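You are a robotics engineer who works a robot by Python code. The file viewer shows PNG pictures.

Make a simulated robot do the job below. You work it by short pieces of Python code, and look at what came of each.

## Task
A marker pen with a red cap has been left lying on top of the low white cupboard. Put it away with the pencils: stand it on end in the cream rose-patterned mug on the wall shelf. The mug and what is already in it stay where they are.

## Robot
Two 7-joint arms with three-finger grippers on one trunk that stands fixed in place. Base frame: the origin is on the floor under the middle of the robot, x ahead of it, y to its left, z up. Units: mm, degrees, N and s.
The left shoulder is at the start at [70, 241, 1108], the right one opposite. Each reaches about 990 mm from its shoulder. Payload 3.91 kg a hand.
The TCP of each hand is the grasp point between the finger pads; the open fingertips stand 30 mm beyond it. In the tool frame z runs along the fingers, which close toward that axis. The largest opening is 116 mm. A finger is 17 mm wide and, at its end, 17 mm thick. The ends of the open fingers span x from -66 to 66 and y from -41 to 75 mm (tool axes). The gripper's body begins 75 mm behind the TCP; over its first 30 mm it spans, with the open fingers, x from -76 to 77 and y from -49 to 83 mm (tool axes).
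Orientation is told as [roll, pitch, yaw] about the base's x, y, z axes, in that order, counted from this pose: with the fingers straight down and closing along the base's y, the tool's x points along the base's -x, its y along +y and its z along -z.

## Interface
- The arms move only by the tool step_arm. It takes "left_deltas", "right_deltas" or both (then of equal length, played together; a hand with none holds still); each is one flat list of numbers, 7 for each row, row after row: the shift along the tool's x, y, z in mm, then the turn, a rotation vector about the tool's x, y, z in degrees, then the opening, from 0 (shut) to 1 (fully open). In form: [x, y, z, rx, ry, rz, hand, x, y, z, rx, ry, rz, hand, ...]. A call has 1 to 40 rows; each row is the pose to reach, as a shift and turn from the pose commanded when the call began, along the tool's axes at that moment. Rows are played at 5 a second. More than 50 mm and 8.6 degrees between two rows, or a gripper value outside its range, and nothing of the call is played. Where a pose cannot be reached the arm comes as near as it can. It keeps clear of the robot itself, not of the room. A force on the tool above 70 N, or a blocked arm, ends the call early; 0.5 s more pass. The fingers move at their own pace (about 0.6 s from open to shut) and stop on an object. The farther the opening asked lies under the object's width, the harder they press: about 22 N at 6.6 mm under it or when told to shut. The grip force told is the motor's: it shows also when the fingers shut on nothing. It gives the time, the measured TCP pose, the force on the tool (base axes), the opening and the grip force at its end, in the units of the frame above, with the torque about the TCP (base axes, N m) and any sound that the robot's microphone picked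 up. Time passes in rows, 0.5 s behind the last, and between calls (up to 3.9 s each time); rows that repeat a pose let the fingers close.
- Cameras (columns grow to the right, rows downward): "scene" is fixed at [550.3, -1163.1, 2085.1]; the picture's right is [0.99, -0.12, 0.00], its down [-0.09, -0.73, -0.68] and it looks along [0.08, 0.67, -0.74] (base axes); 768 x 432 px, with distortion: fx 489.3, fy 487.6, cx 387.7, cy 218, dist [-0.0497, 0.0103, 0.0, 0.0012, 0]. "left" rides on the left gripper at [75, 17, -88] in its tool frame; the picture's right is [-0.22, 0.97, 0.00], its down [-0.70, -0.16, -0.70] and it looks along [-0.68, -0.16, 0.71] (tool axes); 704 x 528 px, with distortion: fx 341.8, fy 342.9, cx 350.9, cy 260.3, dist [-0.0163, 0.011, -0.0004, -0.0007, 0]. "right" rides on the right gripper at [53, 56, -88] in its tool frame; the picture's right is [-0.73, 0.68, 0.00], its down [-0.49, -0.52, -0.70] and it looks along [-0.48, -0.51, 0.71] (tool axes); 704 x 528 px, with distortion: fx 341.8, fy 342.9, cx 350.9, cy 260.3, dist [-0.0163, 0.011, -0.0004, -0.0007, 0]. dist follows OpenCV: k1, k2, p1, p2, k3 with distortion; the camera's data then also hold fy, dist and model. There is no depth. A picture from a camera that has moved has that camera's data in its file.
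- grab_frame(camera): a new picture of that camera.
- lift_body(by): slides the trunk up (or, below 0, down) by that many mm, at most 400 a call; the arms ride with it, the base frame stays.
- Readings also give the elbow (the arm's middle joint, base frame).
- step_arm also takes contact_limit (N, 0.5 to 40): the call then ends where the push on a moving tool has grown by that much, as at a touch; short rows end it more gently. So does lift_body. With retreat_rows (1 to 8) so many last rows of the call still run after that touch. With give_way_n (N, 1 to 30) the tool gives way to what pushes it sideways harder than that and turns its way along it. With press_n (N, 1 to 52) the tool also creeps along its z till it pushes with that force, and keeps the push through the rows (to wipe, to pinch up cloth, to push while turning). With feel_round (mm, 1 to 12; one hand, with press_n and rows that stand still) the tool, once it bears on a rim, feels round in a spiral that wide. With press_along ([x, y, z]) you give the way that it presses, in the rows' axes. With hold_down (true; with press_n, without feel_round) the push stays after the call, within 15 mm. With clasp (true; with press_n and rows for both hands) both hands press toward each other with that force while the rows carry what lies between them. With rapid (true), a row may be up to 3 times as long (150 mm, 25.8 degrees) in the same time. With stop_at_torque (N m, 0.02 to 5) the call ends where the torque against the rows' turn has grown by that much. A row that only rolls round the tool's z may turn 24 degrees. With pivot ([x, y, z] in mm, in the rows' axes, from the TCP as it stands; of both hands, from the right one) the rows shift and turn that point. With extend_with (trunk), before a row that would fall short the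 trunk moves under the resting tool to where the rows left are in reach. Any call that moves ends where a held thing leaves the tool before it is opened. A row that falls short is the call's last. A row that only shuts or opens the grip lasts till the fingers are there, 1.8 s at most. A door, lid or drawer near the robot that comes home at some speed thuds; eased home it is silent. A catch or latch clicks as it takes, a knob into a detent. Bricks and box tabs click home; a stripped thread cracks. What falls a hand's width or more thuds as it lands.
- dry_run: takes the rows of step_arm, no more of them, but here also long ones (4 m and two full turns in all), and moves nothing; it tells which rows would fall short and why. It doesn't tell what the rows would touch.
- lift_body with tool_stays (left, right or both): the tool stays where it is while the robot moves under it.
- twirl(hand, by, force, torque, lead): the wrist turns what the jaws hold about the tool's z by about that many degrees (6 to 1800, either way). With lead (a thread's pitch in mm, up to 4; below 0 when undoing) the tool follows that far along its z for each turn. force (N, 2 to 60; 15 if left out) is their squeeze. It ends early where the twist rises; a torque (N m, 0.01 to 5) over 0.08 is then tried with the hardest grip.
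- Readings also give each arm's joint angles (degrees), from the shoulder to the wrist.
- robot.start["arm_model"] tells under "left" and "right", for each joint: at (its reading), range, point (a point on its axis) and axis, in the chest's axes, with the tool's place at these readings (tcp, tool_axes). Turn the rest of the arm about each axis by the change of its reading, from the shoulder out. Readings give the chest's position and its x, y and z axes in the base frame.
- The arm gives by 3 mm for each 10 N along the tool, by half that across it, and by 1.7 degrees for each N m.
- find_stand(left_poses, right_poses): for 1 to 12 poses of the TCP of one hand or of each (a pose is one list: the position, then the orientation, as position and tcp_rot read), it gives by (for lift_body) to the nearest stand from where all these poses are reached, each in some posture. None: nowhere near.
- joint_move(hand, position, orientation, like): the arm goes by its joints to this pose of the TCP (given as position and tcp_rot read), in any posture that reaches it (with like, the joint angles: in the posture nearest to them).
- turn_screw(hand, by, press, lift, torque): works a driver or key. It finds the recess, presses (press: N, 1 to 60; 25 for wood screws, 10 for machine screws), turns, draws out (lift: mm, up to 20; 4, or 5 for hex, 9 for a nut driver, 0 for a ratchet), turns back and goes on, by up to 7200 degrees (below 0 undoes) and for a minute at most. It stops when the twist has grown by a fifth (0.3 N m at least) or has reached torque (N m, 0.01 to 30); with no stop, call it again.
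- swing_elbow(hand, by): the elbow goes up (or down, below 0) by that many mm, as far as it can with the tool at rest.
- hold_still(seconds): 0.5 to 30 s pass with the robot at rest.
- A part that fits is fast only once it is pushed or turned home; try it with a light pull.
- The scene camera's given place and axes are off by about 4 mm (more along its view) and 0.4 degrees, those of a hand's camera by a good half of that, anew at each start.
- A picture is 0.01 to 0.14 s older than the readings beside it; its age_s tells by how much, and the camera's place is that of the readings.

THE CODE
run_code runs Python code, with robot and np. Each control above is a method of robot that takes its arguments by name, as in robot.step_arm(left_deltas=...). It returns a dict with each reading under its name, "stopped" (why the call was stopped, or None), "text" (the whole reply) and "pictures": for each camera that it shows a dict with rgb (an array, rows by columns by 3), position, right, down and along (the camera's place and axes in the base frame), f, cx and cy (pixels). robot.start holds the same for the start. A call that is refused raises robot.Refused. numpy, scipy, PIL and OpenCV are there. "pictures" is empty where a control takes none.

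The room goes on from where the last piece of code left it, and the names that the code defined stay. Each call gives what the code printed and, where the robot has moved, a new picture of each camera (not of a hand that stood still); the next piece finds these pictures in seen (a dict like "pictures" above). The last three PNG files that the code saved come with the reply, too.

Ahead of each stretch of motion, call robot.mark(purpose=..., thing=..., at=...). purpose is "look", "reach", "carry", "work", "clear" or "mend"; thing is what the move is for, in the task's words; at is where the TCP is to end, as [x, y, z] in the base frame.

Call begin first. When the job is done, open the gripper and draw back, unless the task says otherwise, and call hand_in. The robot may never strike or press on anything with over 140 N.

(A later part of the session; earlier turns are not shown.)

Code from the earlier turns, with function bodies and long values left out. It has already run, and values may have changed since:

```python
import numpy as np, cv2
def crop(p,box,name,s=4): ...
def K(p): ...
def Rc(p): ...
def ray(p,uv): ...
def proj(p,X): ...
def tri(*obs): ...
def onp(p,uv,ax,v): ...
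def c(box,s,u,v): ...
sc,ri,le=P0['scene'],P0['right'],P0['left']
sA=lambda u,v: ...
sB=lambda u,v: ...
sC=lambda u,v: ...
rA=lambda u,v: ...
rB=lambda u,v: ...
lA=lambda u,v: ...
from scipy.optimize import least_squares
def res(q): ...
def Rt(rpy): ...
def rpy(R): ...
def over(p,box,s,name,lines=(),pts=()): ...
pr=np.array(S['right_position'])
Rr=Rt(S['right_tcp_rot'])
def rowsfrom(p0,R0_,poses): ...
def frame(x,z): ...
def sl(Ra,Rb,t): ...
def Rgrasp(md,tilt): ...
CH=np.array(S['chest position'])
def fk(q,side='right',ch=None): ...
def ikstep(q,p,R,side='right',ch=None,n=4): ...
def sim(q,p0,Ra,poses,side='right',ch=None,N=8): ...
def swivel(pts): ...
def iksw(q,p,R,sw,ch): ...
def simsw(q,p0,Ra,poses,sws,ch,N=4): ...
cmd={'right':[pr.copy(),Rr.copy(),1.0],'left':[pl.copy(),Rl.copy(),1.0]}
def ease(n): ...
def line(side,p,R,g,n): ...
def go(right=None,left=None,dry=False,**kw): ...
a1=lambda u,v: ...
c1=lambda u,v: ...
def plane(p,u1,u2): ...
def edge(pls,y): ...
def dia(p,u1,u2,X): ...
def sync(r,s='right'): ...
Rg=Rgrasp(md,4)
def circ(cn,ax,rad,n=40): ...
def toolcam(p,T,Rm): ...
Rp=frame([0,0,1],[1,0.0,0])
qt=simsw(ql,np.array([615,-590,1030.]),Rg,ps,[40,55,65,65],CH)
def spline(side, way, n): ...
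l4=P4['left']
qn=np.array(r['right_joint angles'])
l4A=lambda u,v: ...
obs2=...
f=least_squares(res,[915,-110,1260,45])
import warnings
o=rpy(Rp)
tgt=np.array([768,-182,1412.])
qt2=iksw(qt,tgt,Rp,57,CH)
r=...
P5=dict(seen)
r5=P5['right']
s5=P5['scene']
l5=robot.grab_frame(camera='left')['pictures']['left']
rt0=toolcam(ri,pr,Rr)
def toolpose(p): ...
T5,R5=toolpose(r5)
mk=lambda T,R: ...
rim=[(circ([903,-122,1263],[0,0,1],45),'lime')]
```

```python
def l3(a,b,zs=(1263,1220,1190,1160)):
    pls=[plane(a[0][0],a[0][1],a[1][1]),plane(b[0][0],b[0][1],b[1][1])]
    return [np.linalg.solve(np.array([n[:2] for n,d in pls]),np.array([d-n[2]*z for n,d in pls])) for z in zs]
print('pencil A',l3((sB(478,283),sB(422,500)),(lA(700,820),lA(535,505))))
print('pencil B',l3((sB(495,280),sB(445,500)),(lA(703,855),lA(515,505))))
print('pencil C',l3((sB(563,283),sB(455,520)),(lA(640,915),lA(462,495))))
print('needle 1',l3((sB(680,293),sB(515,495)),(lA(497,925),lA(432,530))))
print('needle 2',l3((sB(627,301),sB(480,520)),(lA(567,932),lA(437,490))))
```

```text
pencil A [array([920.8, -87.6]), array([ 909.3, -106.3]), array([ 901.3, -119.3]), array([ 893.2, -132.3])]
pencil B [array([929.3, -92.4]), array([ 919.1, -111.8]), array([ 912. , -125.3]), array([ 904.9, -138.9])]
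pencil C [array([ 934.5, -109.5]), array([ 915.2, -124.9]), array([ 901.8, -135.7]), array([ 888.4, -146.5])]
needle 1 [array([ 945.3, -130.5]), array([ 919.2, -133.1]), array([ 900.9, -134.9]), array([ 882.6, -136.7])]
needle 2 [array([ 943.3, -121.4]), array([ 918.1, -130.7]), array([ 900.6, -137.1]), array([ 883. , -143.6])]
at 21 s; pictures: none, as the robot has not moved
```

```python
u=np.array([-np.sin(np.radians(9)),0.035,np.cos(np.radians(9))]);u/=np.linalg.norm(u)
Rq=frame(u,[1,0,0]);tail=np.array([-107.5,5,22.])
tf=np.array([894,-117,1194.]);Tf=tf-Rq@tail;Ta=Tf+u*92;print(Tf,Ta)
cmd['right'][0]=(T5+np.array(r['right_position']))/2
ps=line('right',Ta,Rq,.16,9)
d=go(ps+[(Tf,Rq,.16),(Tf+[-110,-20,20],Rq,.4)],dry=True);print(d)
if 'every row' in d:
    robot.mark(purpose='carry',thing='marker pen with a red cap',at=list(map(float,Tf)))
    r=go(ps)
```

```text
[ 872.  -108.2 1301.3] [ 857.6 -105.  1392.1]
every row is in reach
time_s: 23.6
left_position: [534.3, 96.9, 1431.1]
left_tcp_rot: [-0.4, -19.9, -26.0]
left_ft_force: [-0.1, 0.3, 0.6]
left_torque: [0.02, -0.01, 0.04]
left_grip_width: 116.1
left_grasp_force: 0.1
left_joint angles: [164.0, 18.5, 53.3, 66.3, 9.0, -118.5, 52.0]
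left_elbow: [189.3, 332.7, 1446.8]
right_position: [856.7, -104.7, 1392.1]
right_tcp_rot: [94.9, 88.2, -85.3]
right_ft_force: [-0.4, -0.6, 0.1]
right_torque: [0.03, 0.0, -0.01]
right_grip_width: 30.0
right_grasp_force: 18.3
right_joint angles: [152.0, 5.4, 27.2, 75.7, -117.7, -30.7, -63.6]
right_elbow: [266.4, -260.9, 1420.9]
right joints allow a turn about the tool's z of: [300.0, -110.0]
trunk travel left (down, up): [-645.0, 195.0]
chest position: [4.6, -0.0, 1108.9]
chest axes: [[1.0, 0.0, -0.0037], [0.0, 1.0, -0.0002], [0.0037, 0.0002, 1.0]]
at 24 s; pictures: scene, right
```

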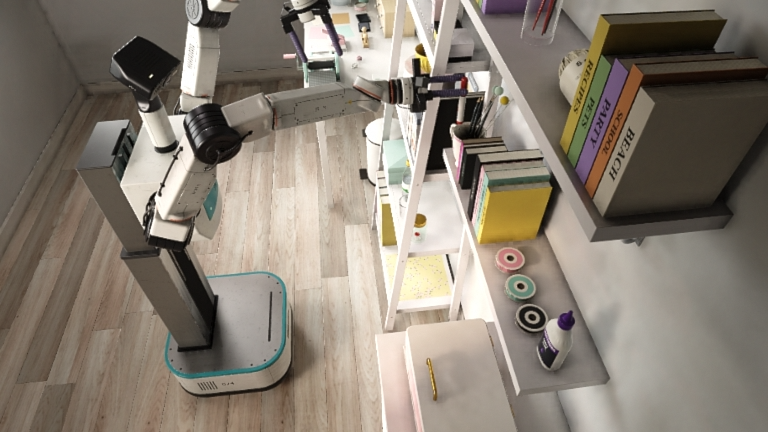

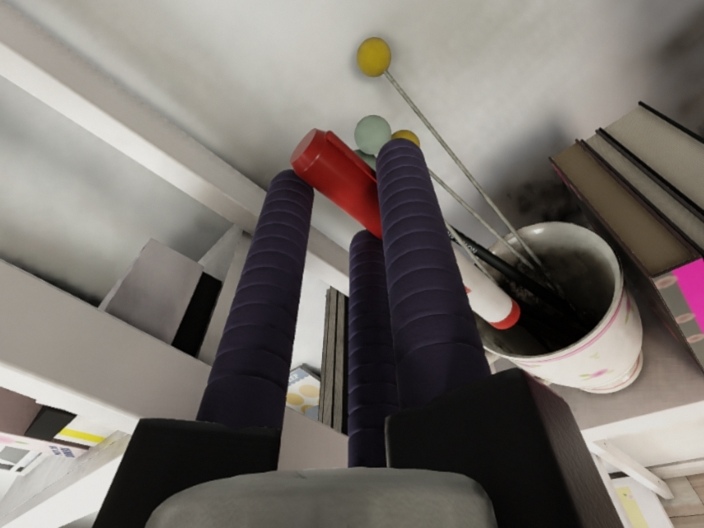

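```python
P6=dict(seen);r6=P6['right'];s6=P6['scene'];l6=robot.grab_frame(camera='left')['pictures']['left']
T6,R6=toolpose(r6);print(T6,T6+R6@tail)
rim=[(circ([904,-123,1263],[0,0,1],45),'lime')]
over(l6,(300,190,480,390),6,'a.png',lines=mk(T6,R6)+rim)
over(s6,(420,60,530,170),9,'b.png',lines=mk(T6,R6)+rim)
b6=dict(r6);b6['rgb']=(255*(r6['rgb']/255.)**.55).astype(np.uint8)
over(b6,(440,190,680,420),5,'c.png',lines=mk(T6,R6)+rim+[(circ(tf+u*s,u,8.5),'yellow') for s in (0,35,70)])
```

```text
[ 855.6 -104.3 1392.9] [ 877.7 -112.9 1285.6]
at 24 s; pictures: a.png, b.png, c.png
```

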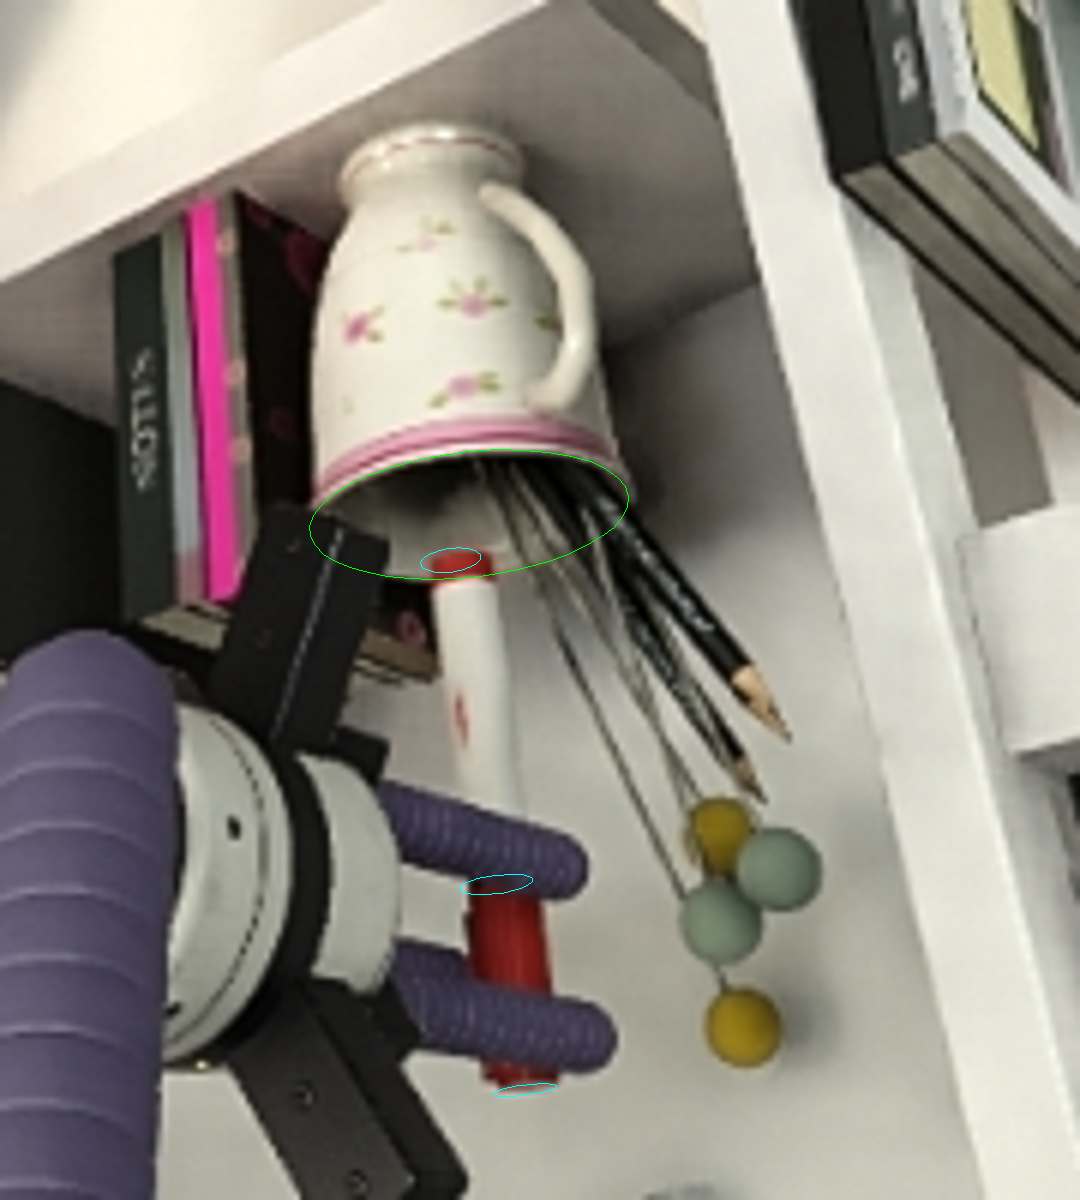

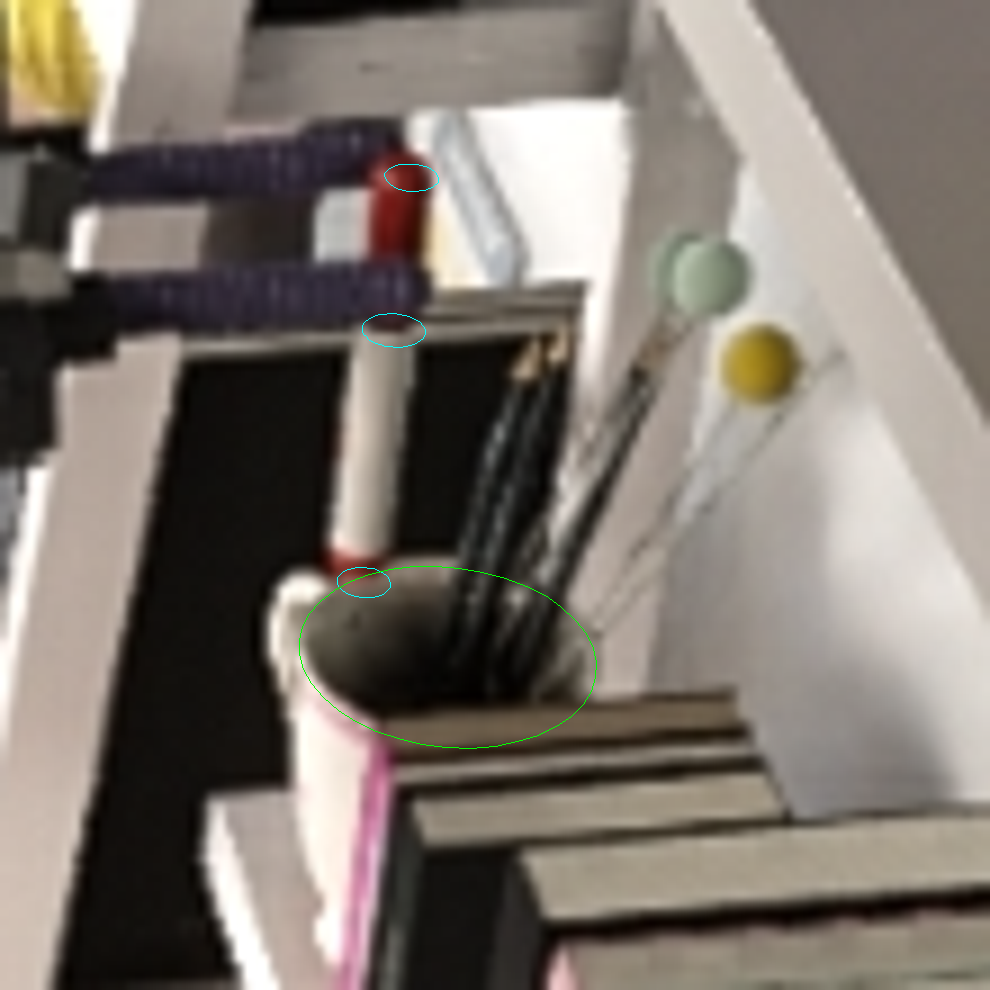

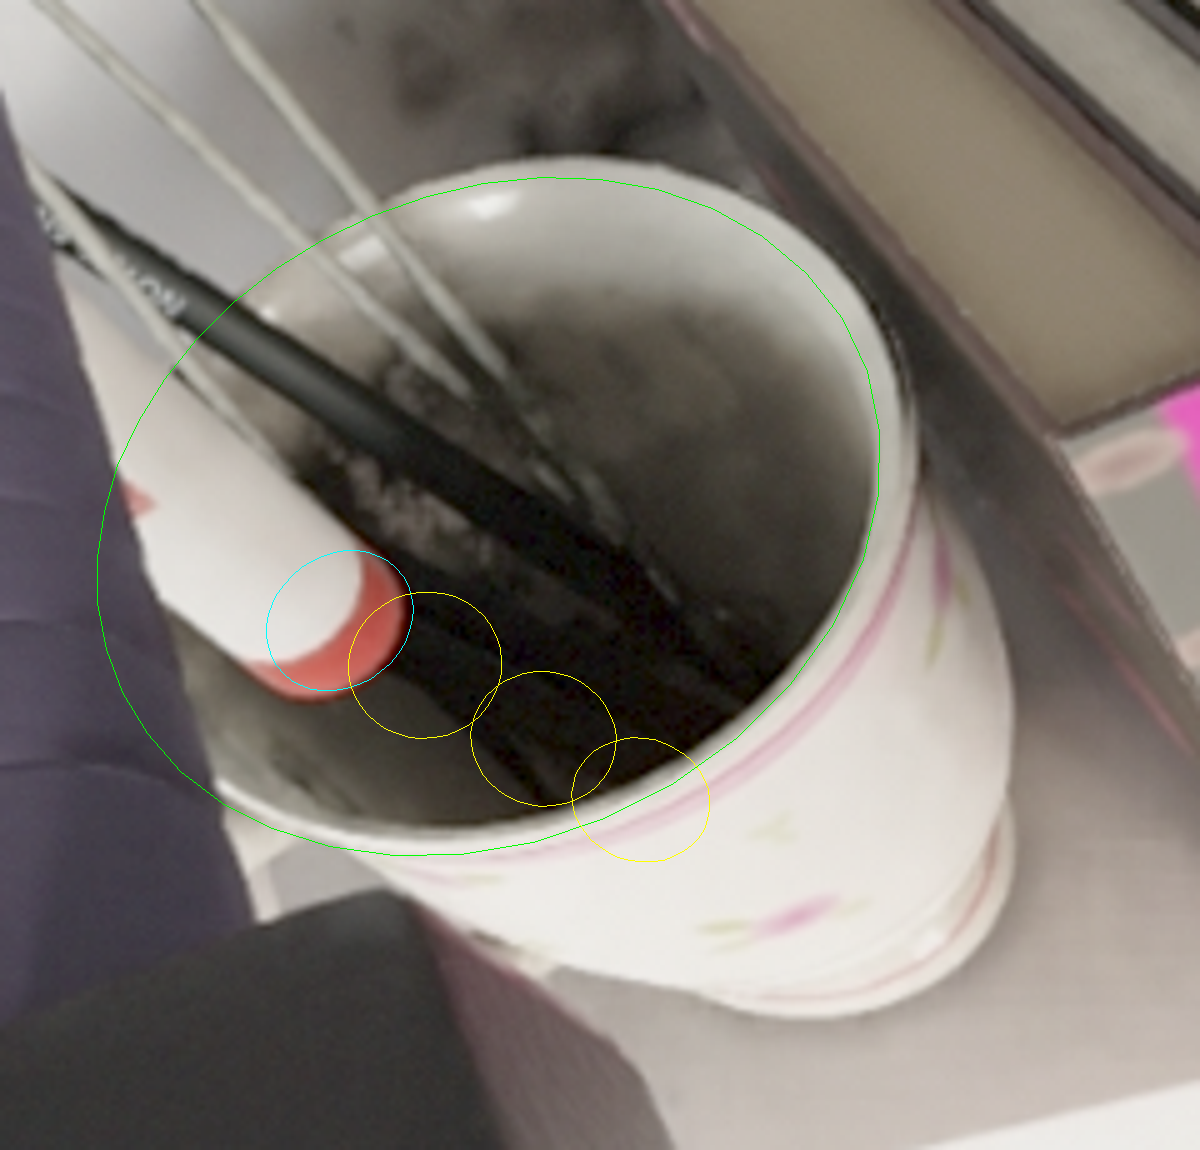

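```python
cmd['right'][0]=(T6+np.array(r['right_position']))/2
W=lambda t:np.array(t,float)-Rq@tail
Tf=W([891.5,-117.5,1192]);print(Tf,'lowest finger bottom',Tf+Rq@[-29,-11.8,10])
ps=spline('right',[(.28,W([882.5,-115.5,1262]),Rq,.16),(.72,W([889,-117,1210]),Rq,.16),(1,Tf,Rq,.16)],20)
r=go(ps,contact_limit=2)
P7=r['pictures']
```

```text
[ 869.5 -108.7 1299.3] lowest finger bottom [ 879.5  -97.9 1269.9]
max step 8.830332775685665 6.081055885917125e-19
time_s: 28.7
left_position: [534.2, 96.7, 1431.1]
left_tcp_rot: [-0.4, -19.9, -26.0]
left_ft_force: [0.0, 0.2, -0.4]
left_torque: [-0.02, 0.01, -0.01]
left_grip_width: 116.1
left_grasp_force: 0.0
left_joint angles: [164.0, 18.5, 53.3, 66.4, 9.0, -118.5, 52.0]
left_elbow: [189.3, 332.7, 1446.8]
right_position: [870.4, -109.7, 1296.7]
right_tcp_rot: [89.1, 88.2, -90.8]
right_ft_force: [0.2, -0.4, 0.2]
right_torque: [0.02, 0.02, 0.04]
right_grip_width: 30.0
right_grasp_force: 18.3
right_joint angles: [144.6, 10.1, 31.1, 82.1, -133.9, -40.5, -48.5]
right_elbow: [303.8, -289.3, 1391.1]
right joints allow a turn about the tool's z of: [300.0, -90.0]
trunk travel left (down, up): [-645.0, 195.0]
chest position: [4.6, -0.1, 1108.9]
chest axes: [[1.0, 0.0, -0.0038], [0.0, 1.0, -0.0001], [0.0038, 0.0001, 1.0]]
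at 29 s; pictures: scene, right
```

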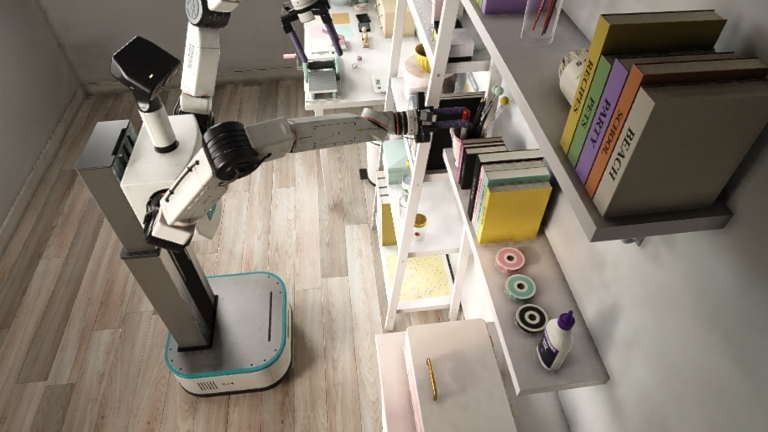

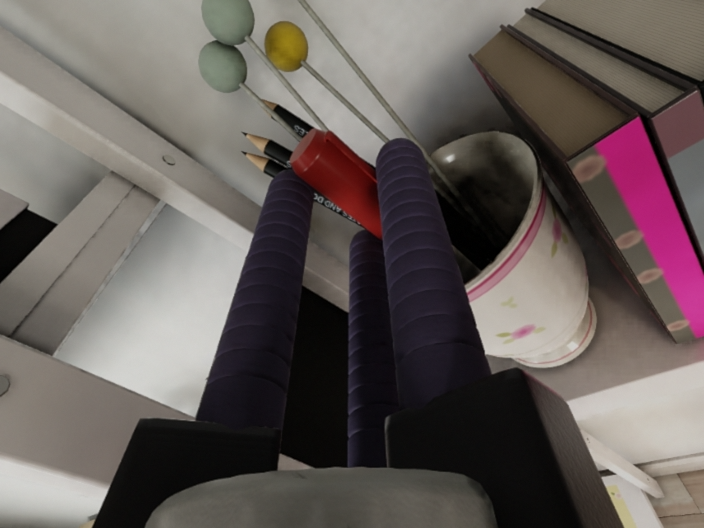

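```python
def look():
    g=lambda k:robot.grab_frame(camera=k)['pictures'][k]
    r_,s_,l_=g('right'),g('scene'),g('left');T_,R_=toolpose(r_);print(T_,T_+R_@tail)
    over(l_,(300,190,480,390),6,'a.png',lines=rim);over(s_,(420,70,530,180),9,'b.png',lines=rim)
    b=dict(r_);b['rgb']=(255*(r_['rgb']/255.)**.65).astype(np.uint8);over(b,(260,60,704,440),3,'c.png',lines=rim)
    return r_,s_,l_,T_,R_
r7,s7,l7,T7,R7=look()
```

```text
[ 868.9 -109.4 1297.9] [ 890.5 -117.9 1190.5]
at 29 s; pictures: a.png, b.png, c.png
```

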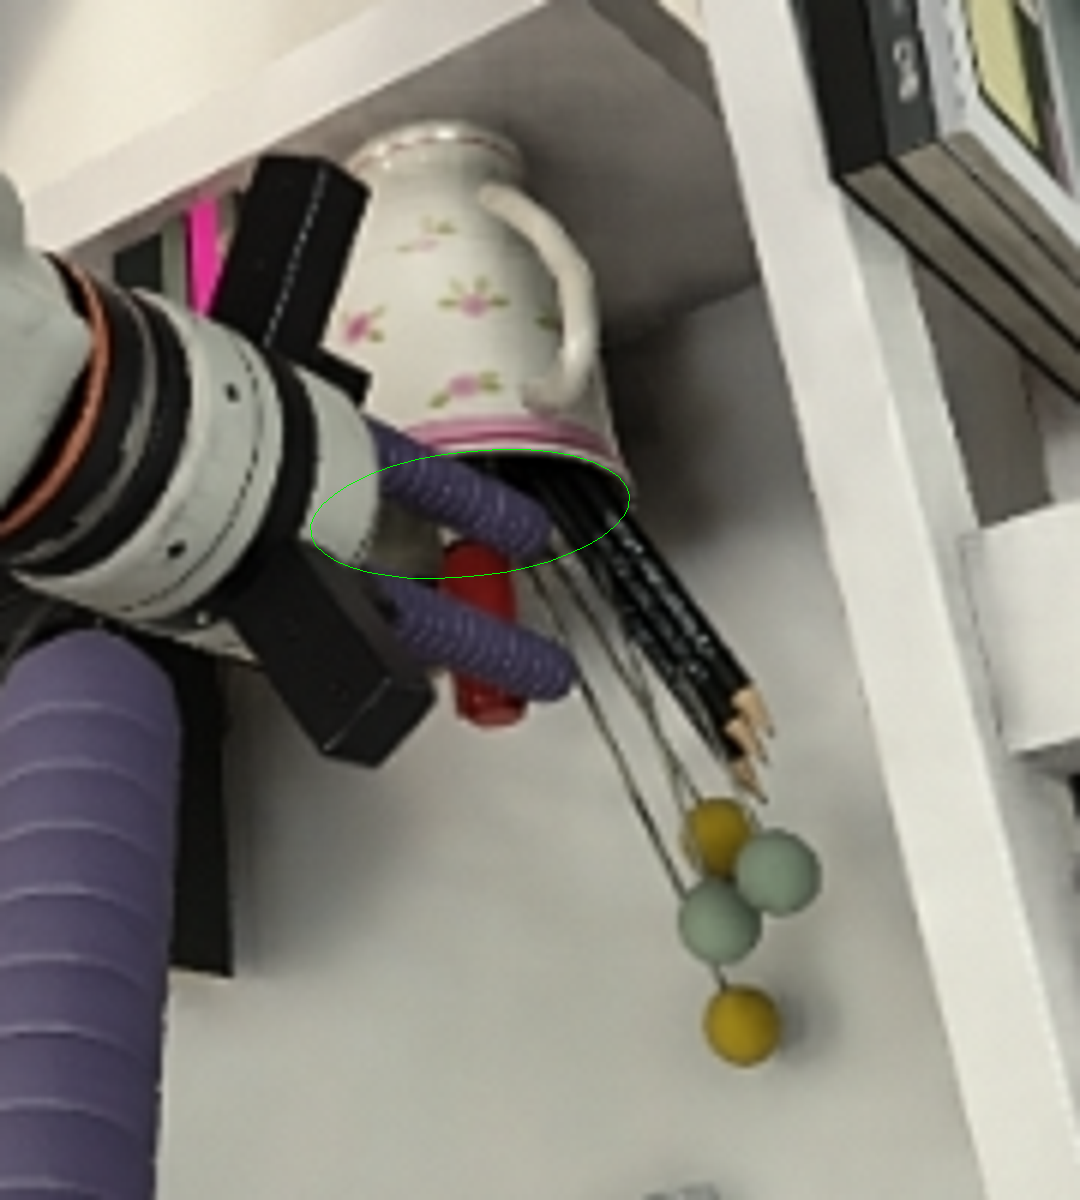

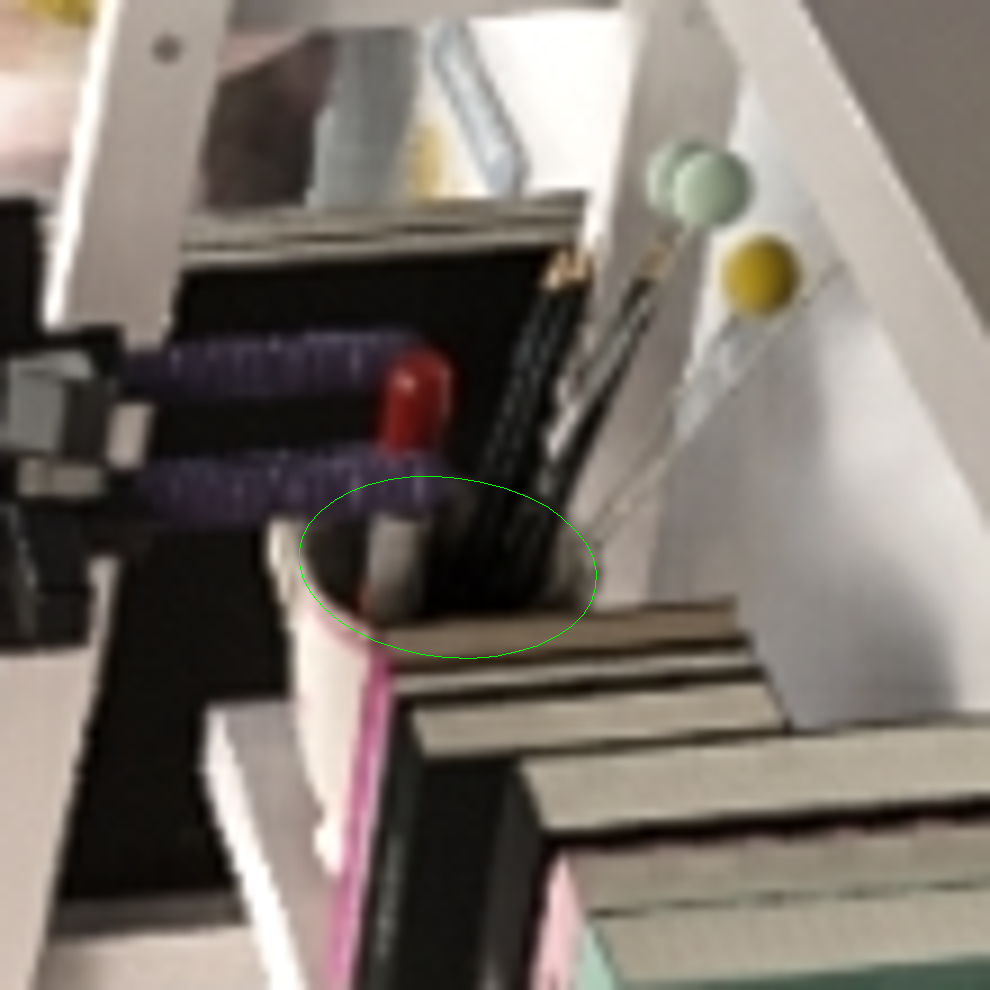

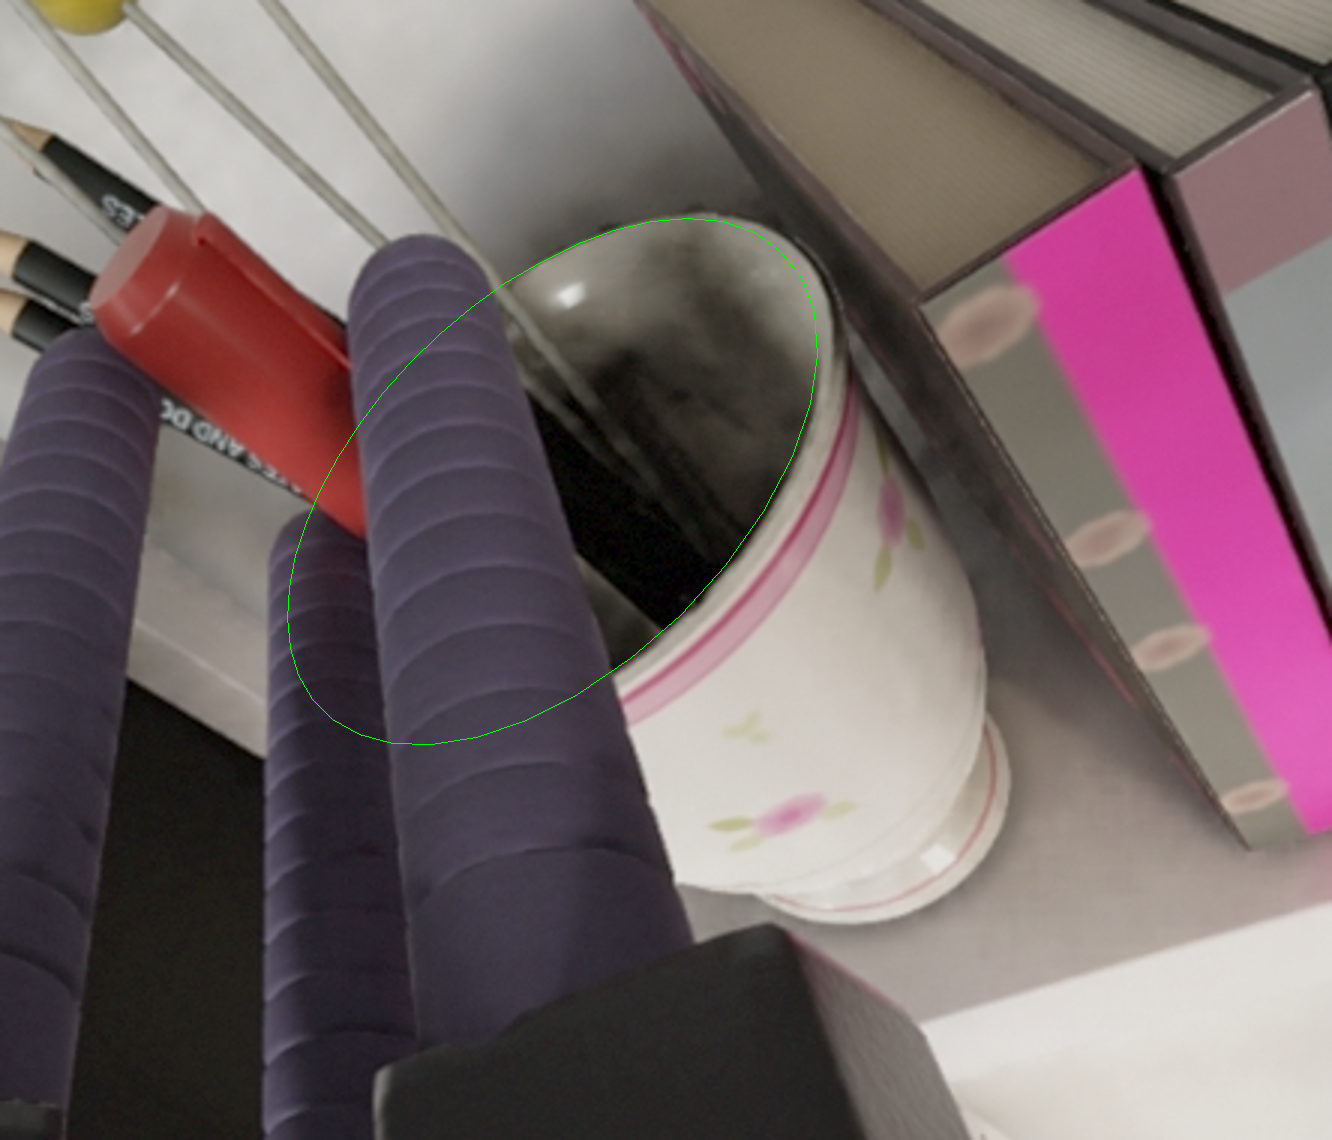

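```python
p0=cmd['right'][0].copy()
out=p0+[-150,-35,35]
robot.mark(purpose='clear',thing='marker pen with a red cap',at=list(map(float,out)))
r=go([(p0+u*a,Rq,g) for a,g in ((1.5,.24),(3.5,.29),(5.5,.32),(8,.36),(10,.40))])
r8,s8,l8,T8,R8=look()
```

```text
time_s: 30.1
left_position: [534.3, 96.8, 1431.1]
left_tcp_rot: [-0.4, -19.9, -26.0]
left_ft_force: [0.2, -0.1, 0.6]
left_torque: [-0.01, 0.01, -0.01]
left_grip_width: 116.1
left_grasp_force: 0.0
left_joint angles: [164.0, 18.5, 53.3, 66.4, 9.0, -118.5, 52.0]
left_elbow: [189.3, 332.7, 1446.8]
right_position: [870.3, -109.7, 1308.0]
right_tcp_rot: [84.8, 88.1, -95.1]
right_ft_force: [-0.6, -0.8, 0.0]
right_torque: [0.01, 0.0, 0.03]
right_grip_width: 46.4
right_grasp_force: 0.0
right_joint angles: [145.5, 9.5, 30.6, 81.4, -132.2, -39.2, -50.1]
right_elbow: [299.8, -285.8, 1395.3]
right joints allow a turn about the tool's z of: [300.0, -90.0]
trunk travel left (down, up): [-645.0, 195.0]
chest position: [4.6, -0.0, 1108.9]
chest axes: [[1.0, 0.0, -0.0038], [0.0, 1.0, -0.0002], [0.0038, 0.0002, 1.0]]
[ 869.1 -108.9 1308.1] [ 890.5 -117.6 1200.7]
at 30 s; pictures: scene, right, a.png, b.png, c.png
```

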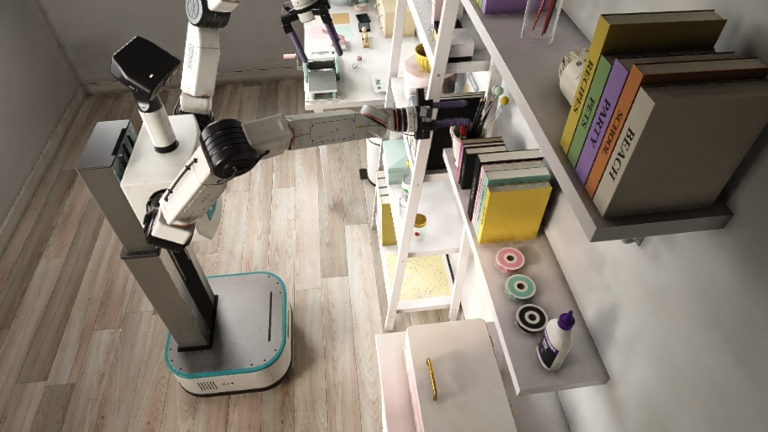

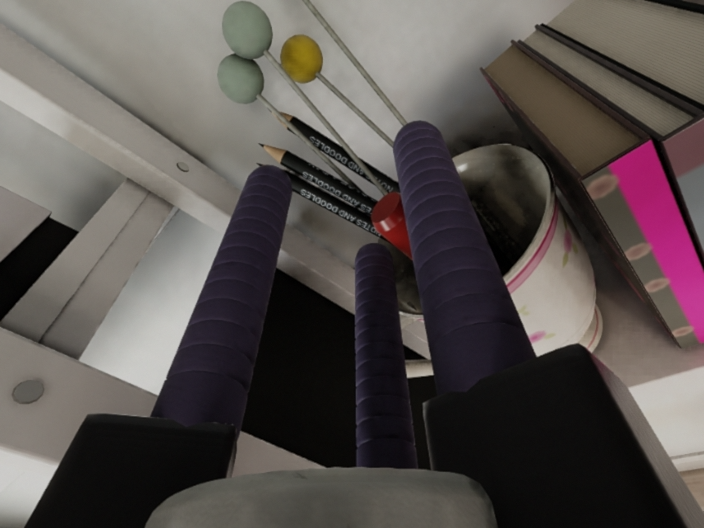

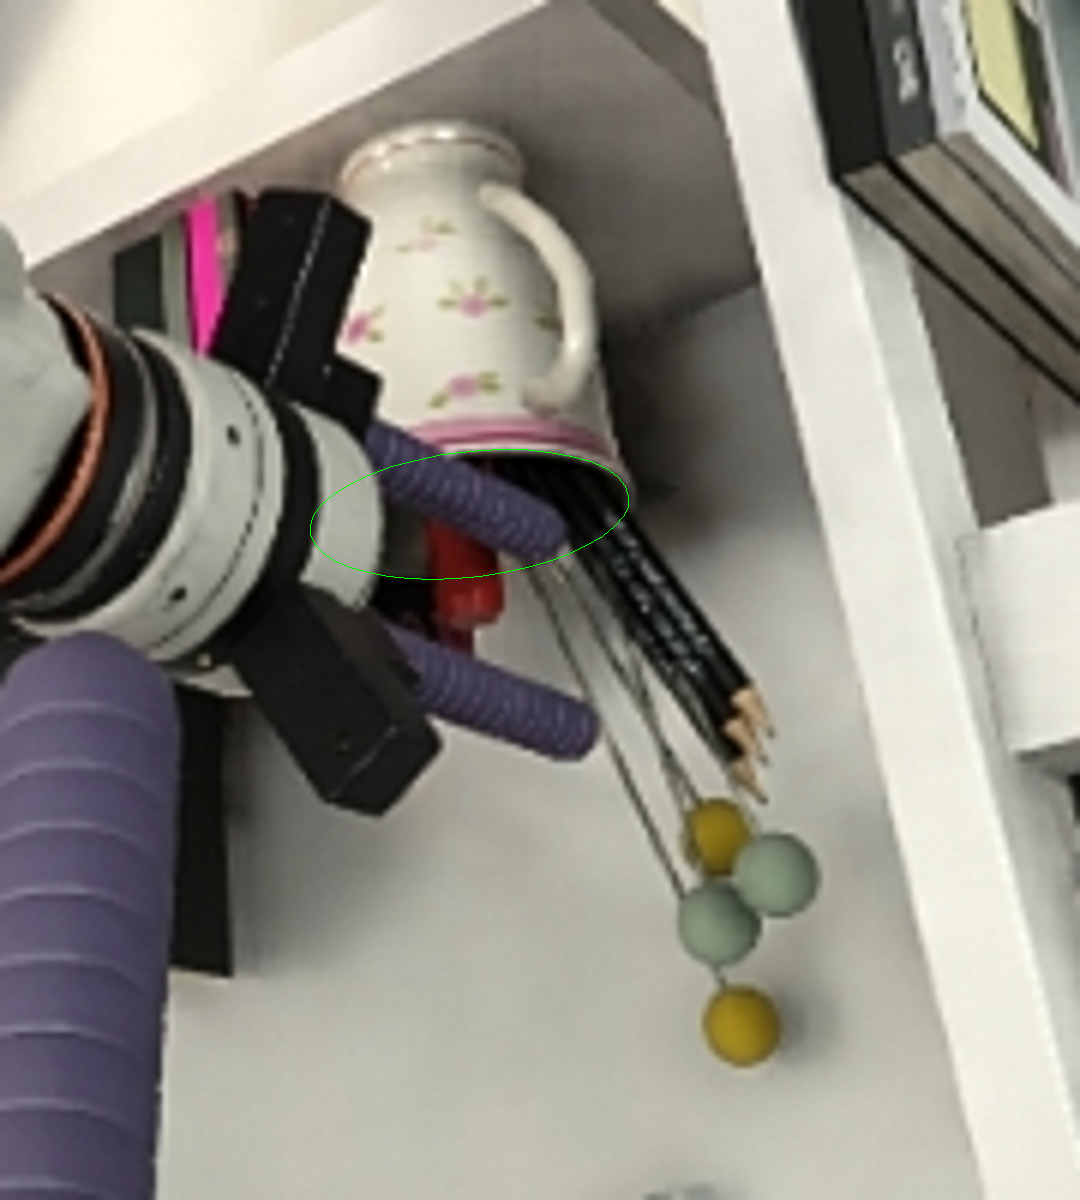

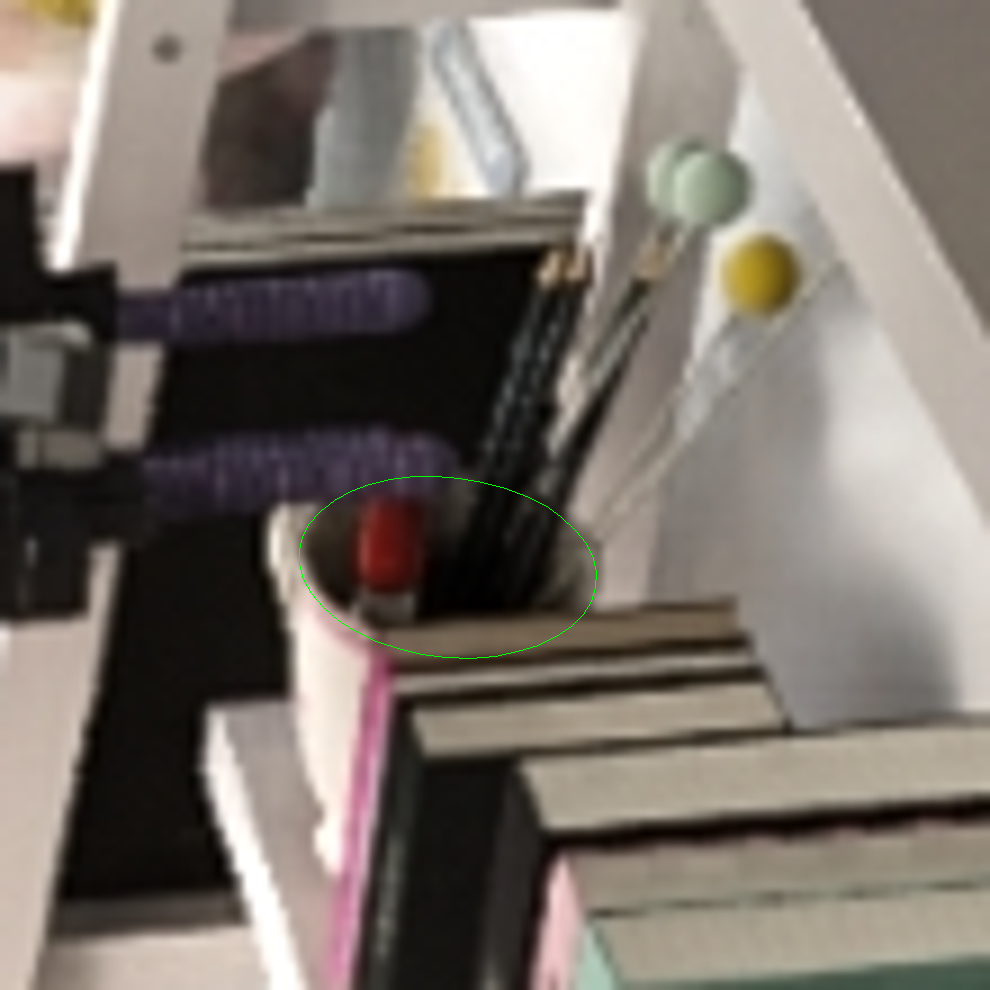

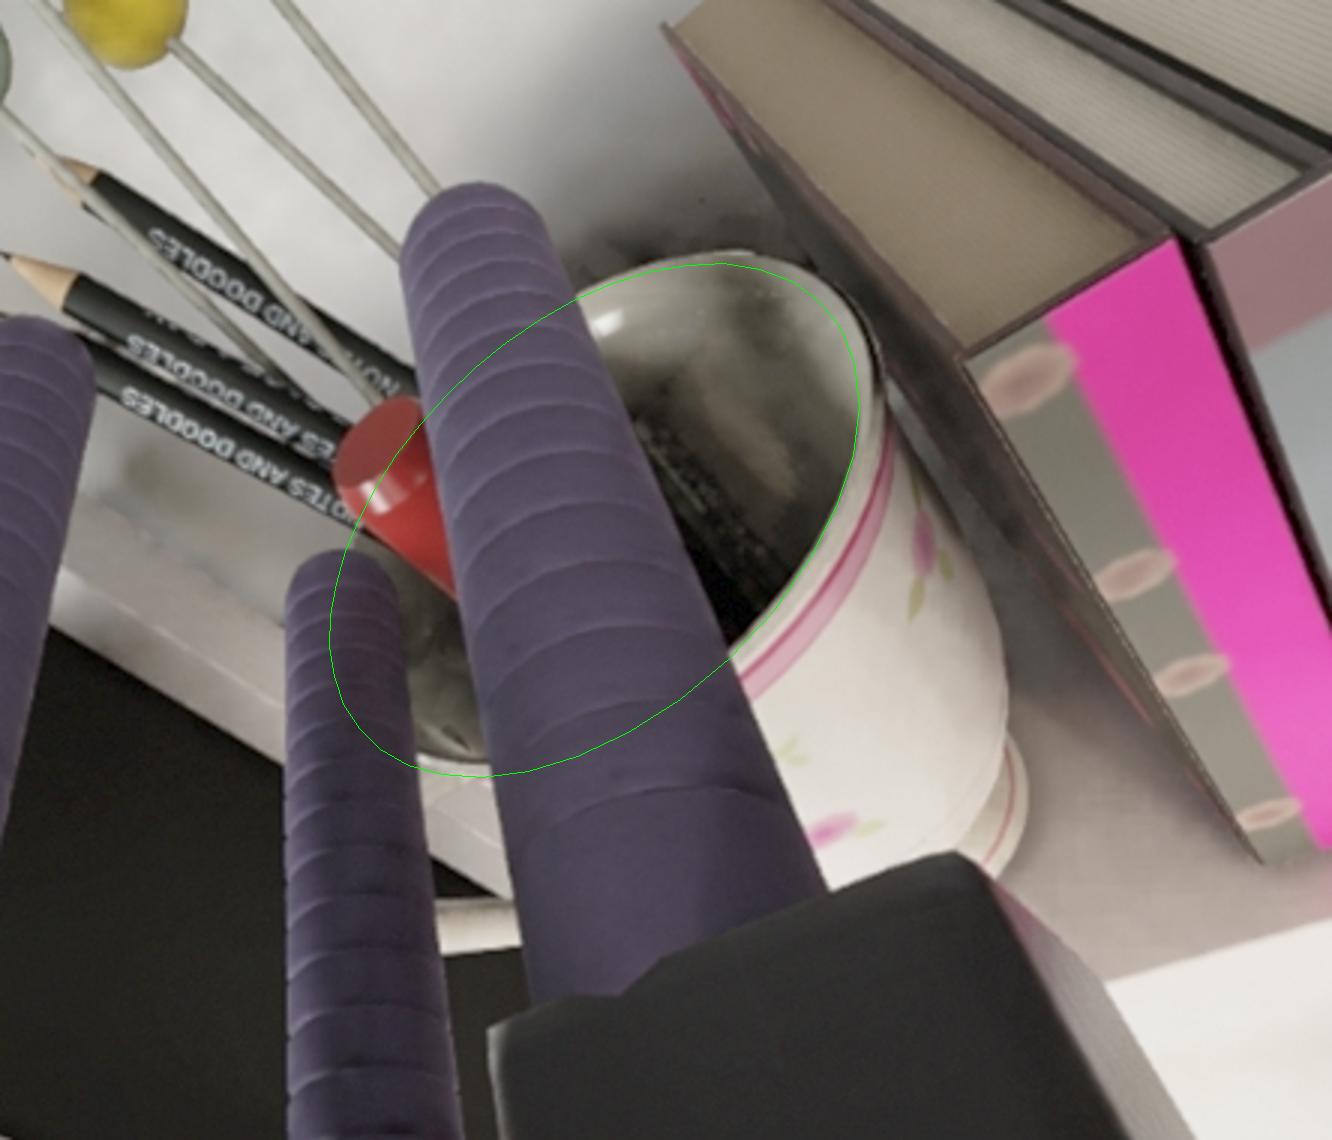

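```python
p0=cmd['right'][0].copy()
ps=spline('right',[(.42,p0+[-55,0,12],Rq,.42),(1,out,Rq,1.0)],10)
d=go(ps,dry=True);print(d)
if 'every row' in d:
    r=go(ps);r9,s9,l9,T9,R9=look()
```

```text
max step 21.466069644637837 0.0
every row is in reach
time_s: 32.7
left_position: [533.9, 96.4, 1431.3]
left_tcp_rot: [-0.4, -19.9, -26.0]
left_ft_force: [-0.5, 0.8, 0.2]
left_torque: [-0.03, 0.02, -0.02]
left_grip_width: 116.1
left_grasp_force: 0.1
left_joint angles: [163.9, 18.4, 53.3, 66.1, 9.1, -118.6, 52.0]
left_elbow: [189.0, 335.9, 1448.5]
right_position: [721.4, -144.3, 1331.8]
right_tcp_rot: [91.3, 88.0, -88.8]
right_ft_force: [0.5, -0.2, -0.1]
right_torque: [-0.04, 0.02, -0.02]
right_grip_width: 116.1
right_grasp_force: 0.1
right_joint angles: [162.3, 25.9, 35.5, 110.2, -127.4, -52.7, -52.8]
right_elbow: [199.5, -383.6, 1423.9]
right joints allow a turn about the tool's z of: [280.0, -130.0]
trunk travel left (down, up): [-645.0, 195.0]
chest position: [2.5, 0.0, 1106.8]
chest axes: [[1.0, 0.0, -0.0029], [0.0, 1.0, 0.0002], [0.0029, -0.0002, 1.0]]
[ 720.5 -144.2 1332.7] [ 742.3 -153.2 1225.4]
at 33 s; pictures: scene, right, a.png, b.png, c.png
```

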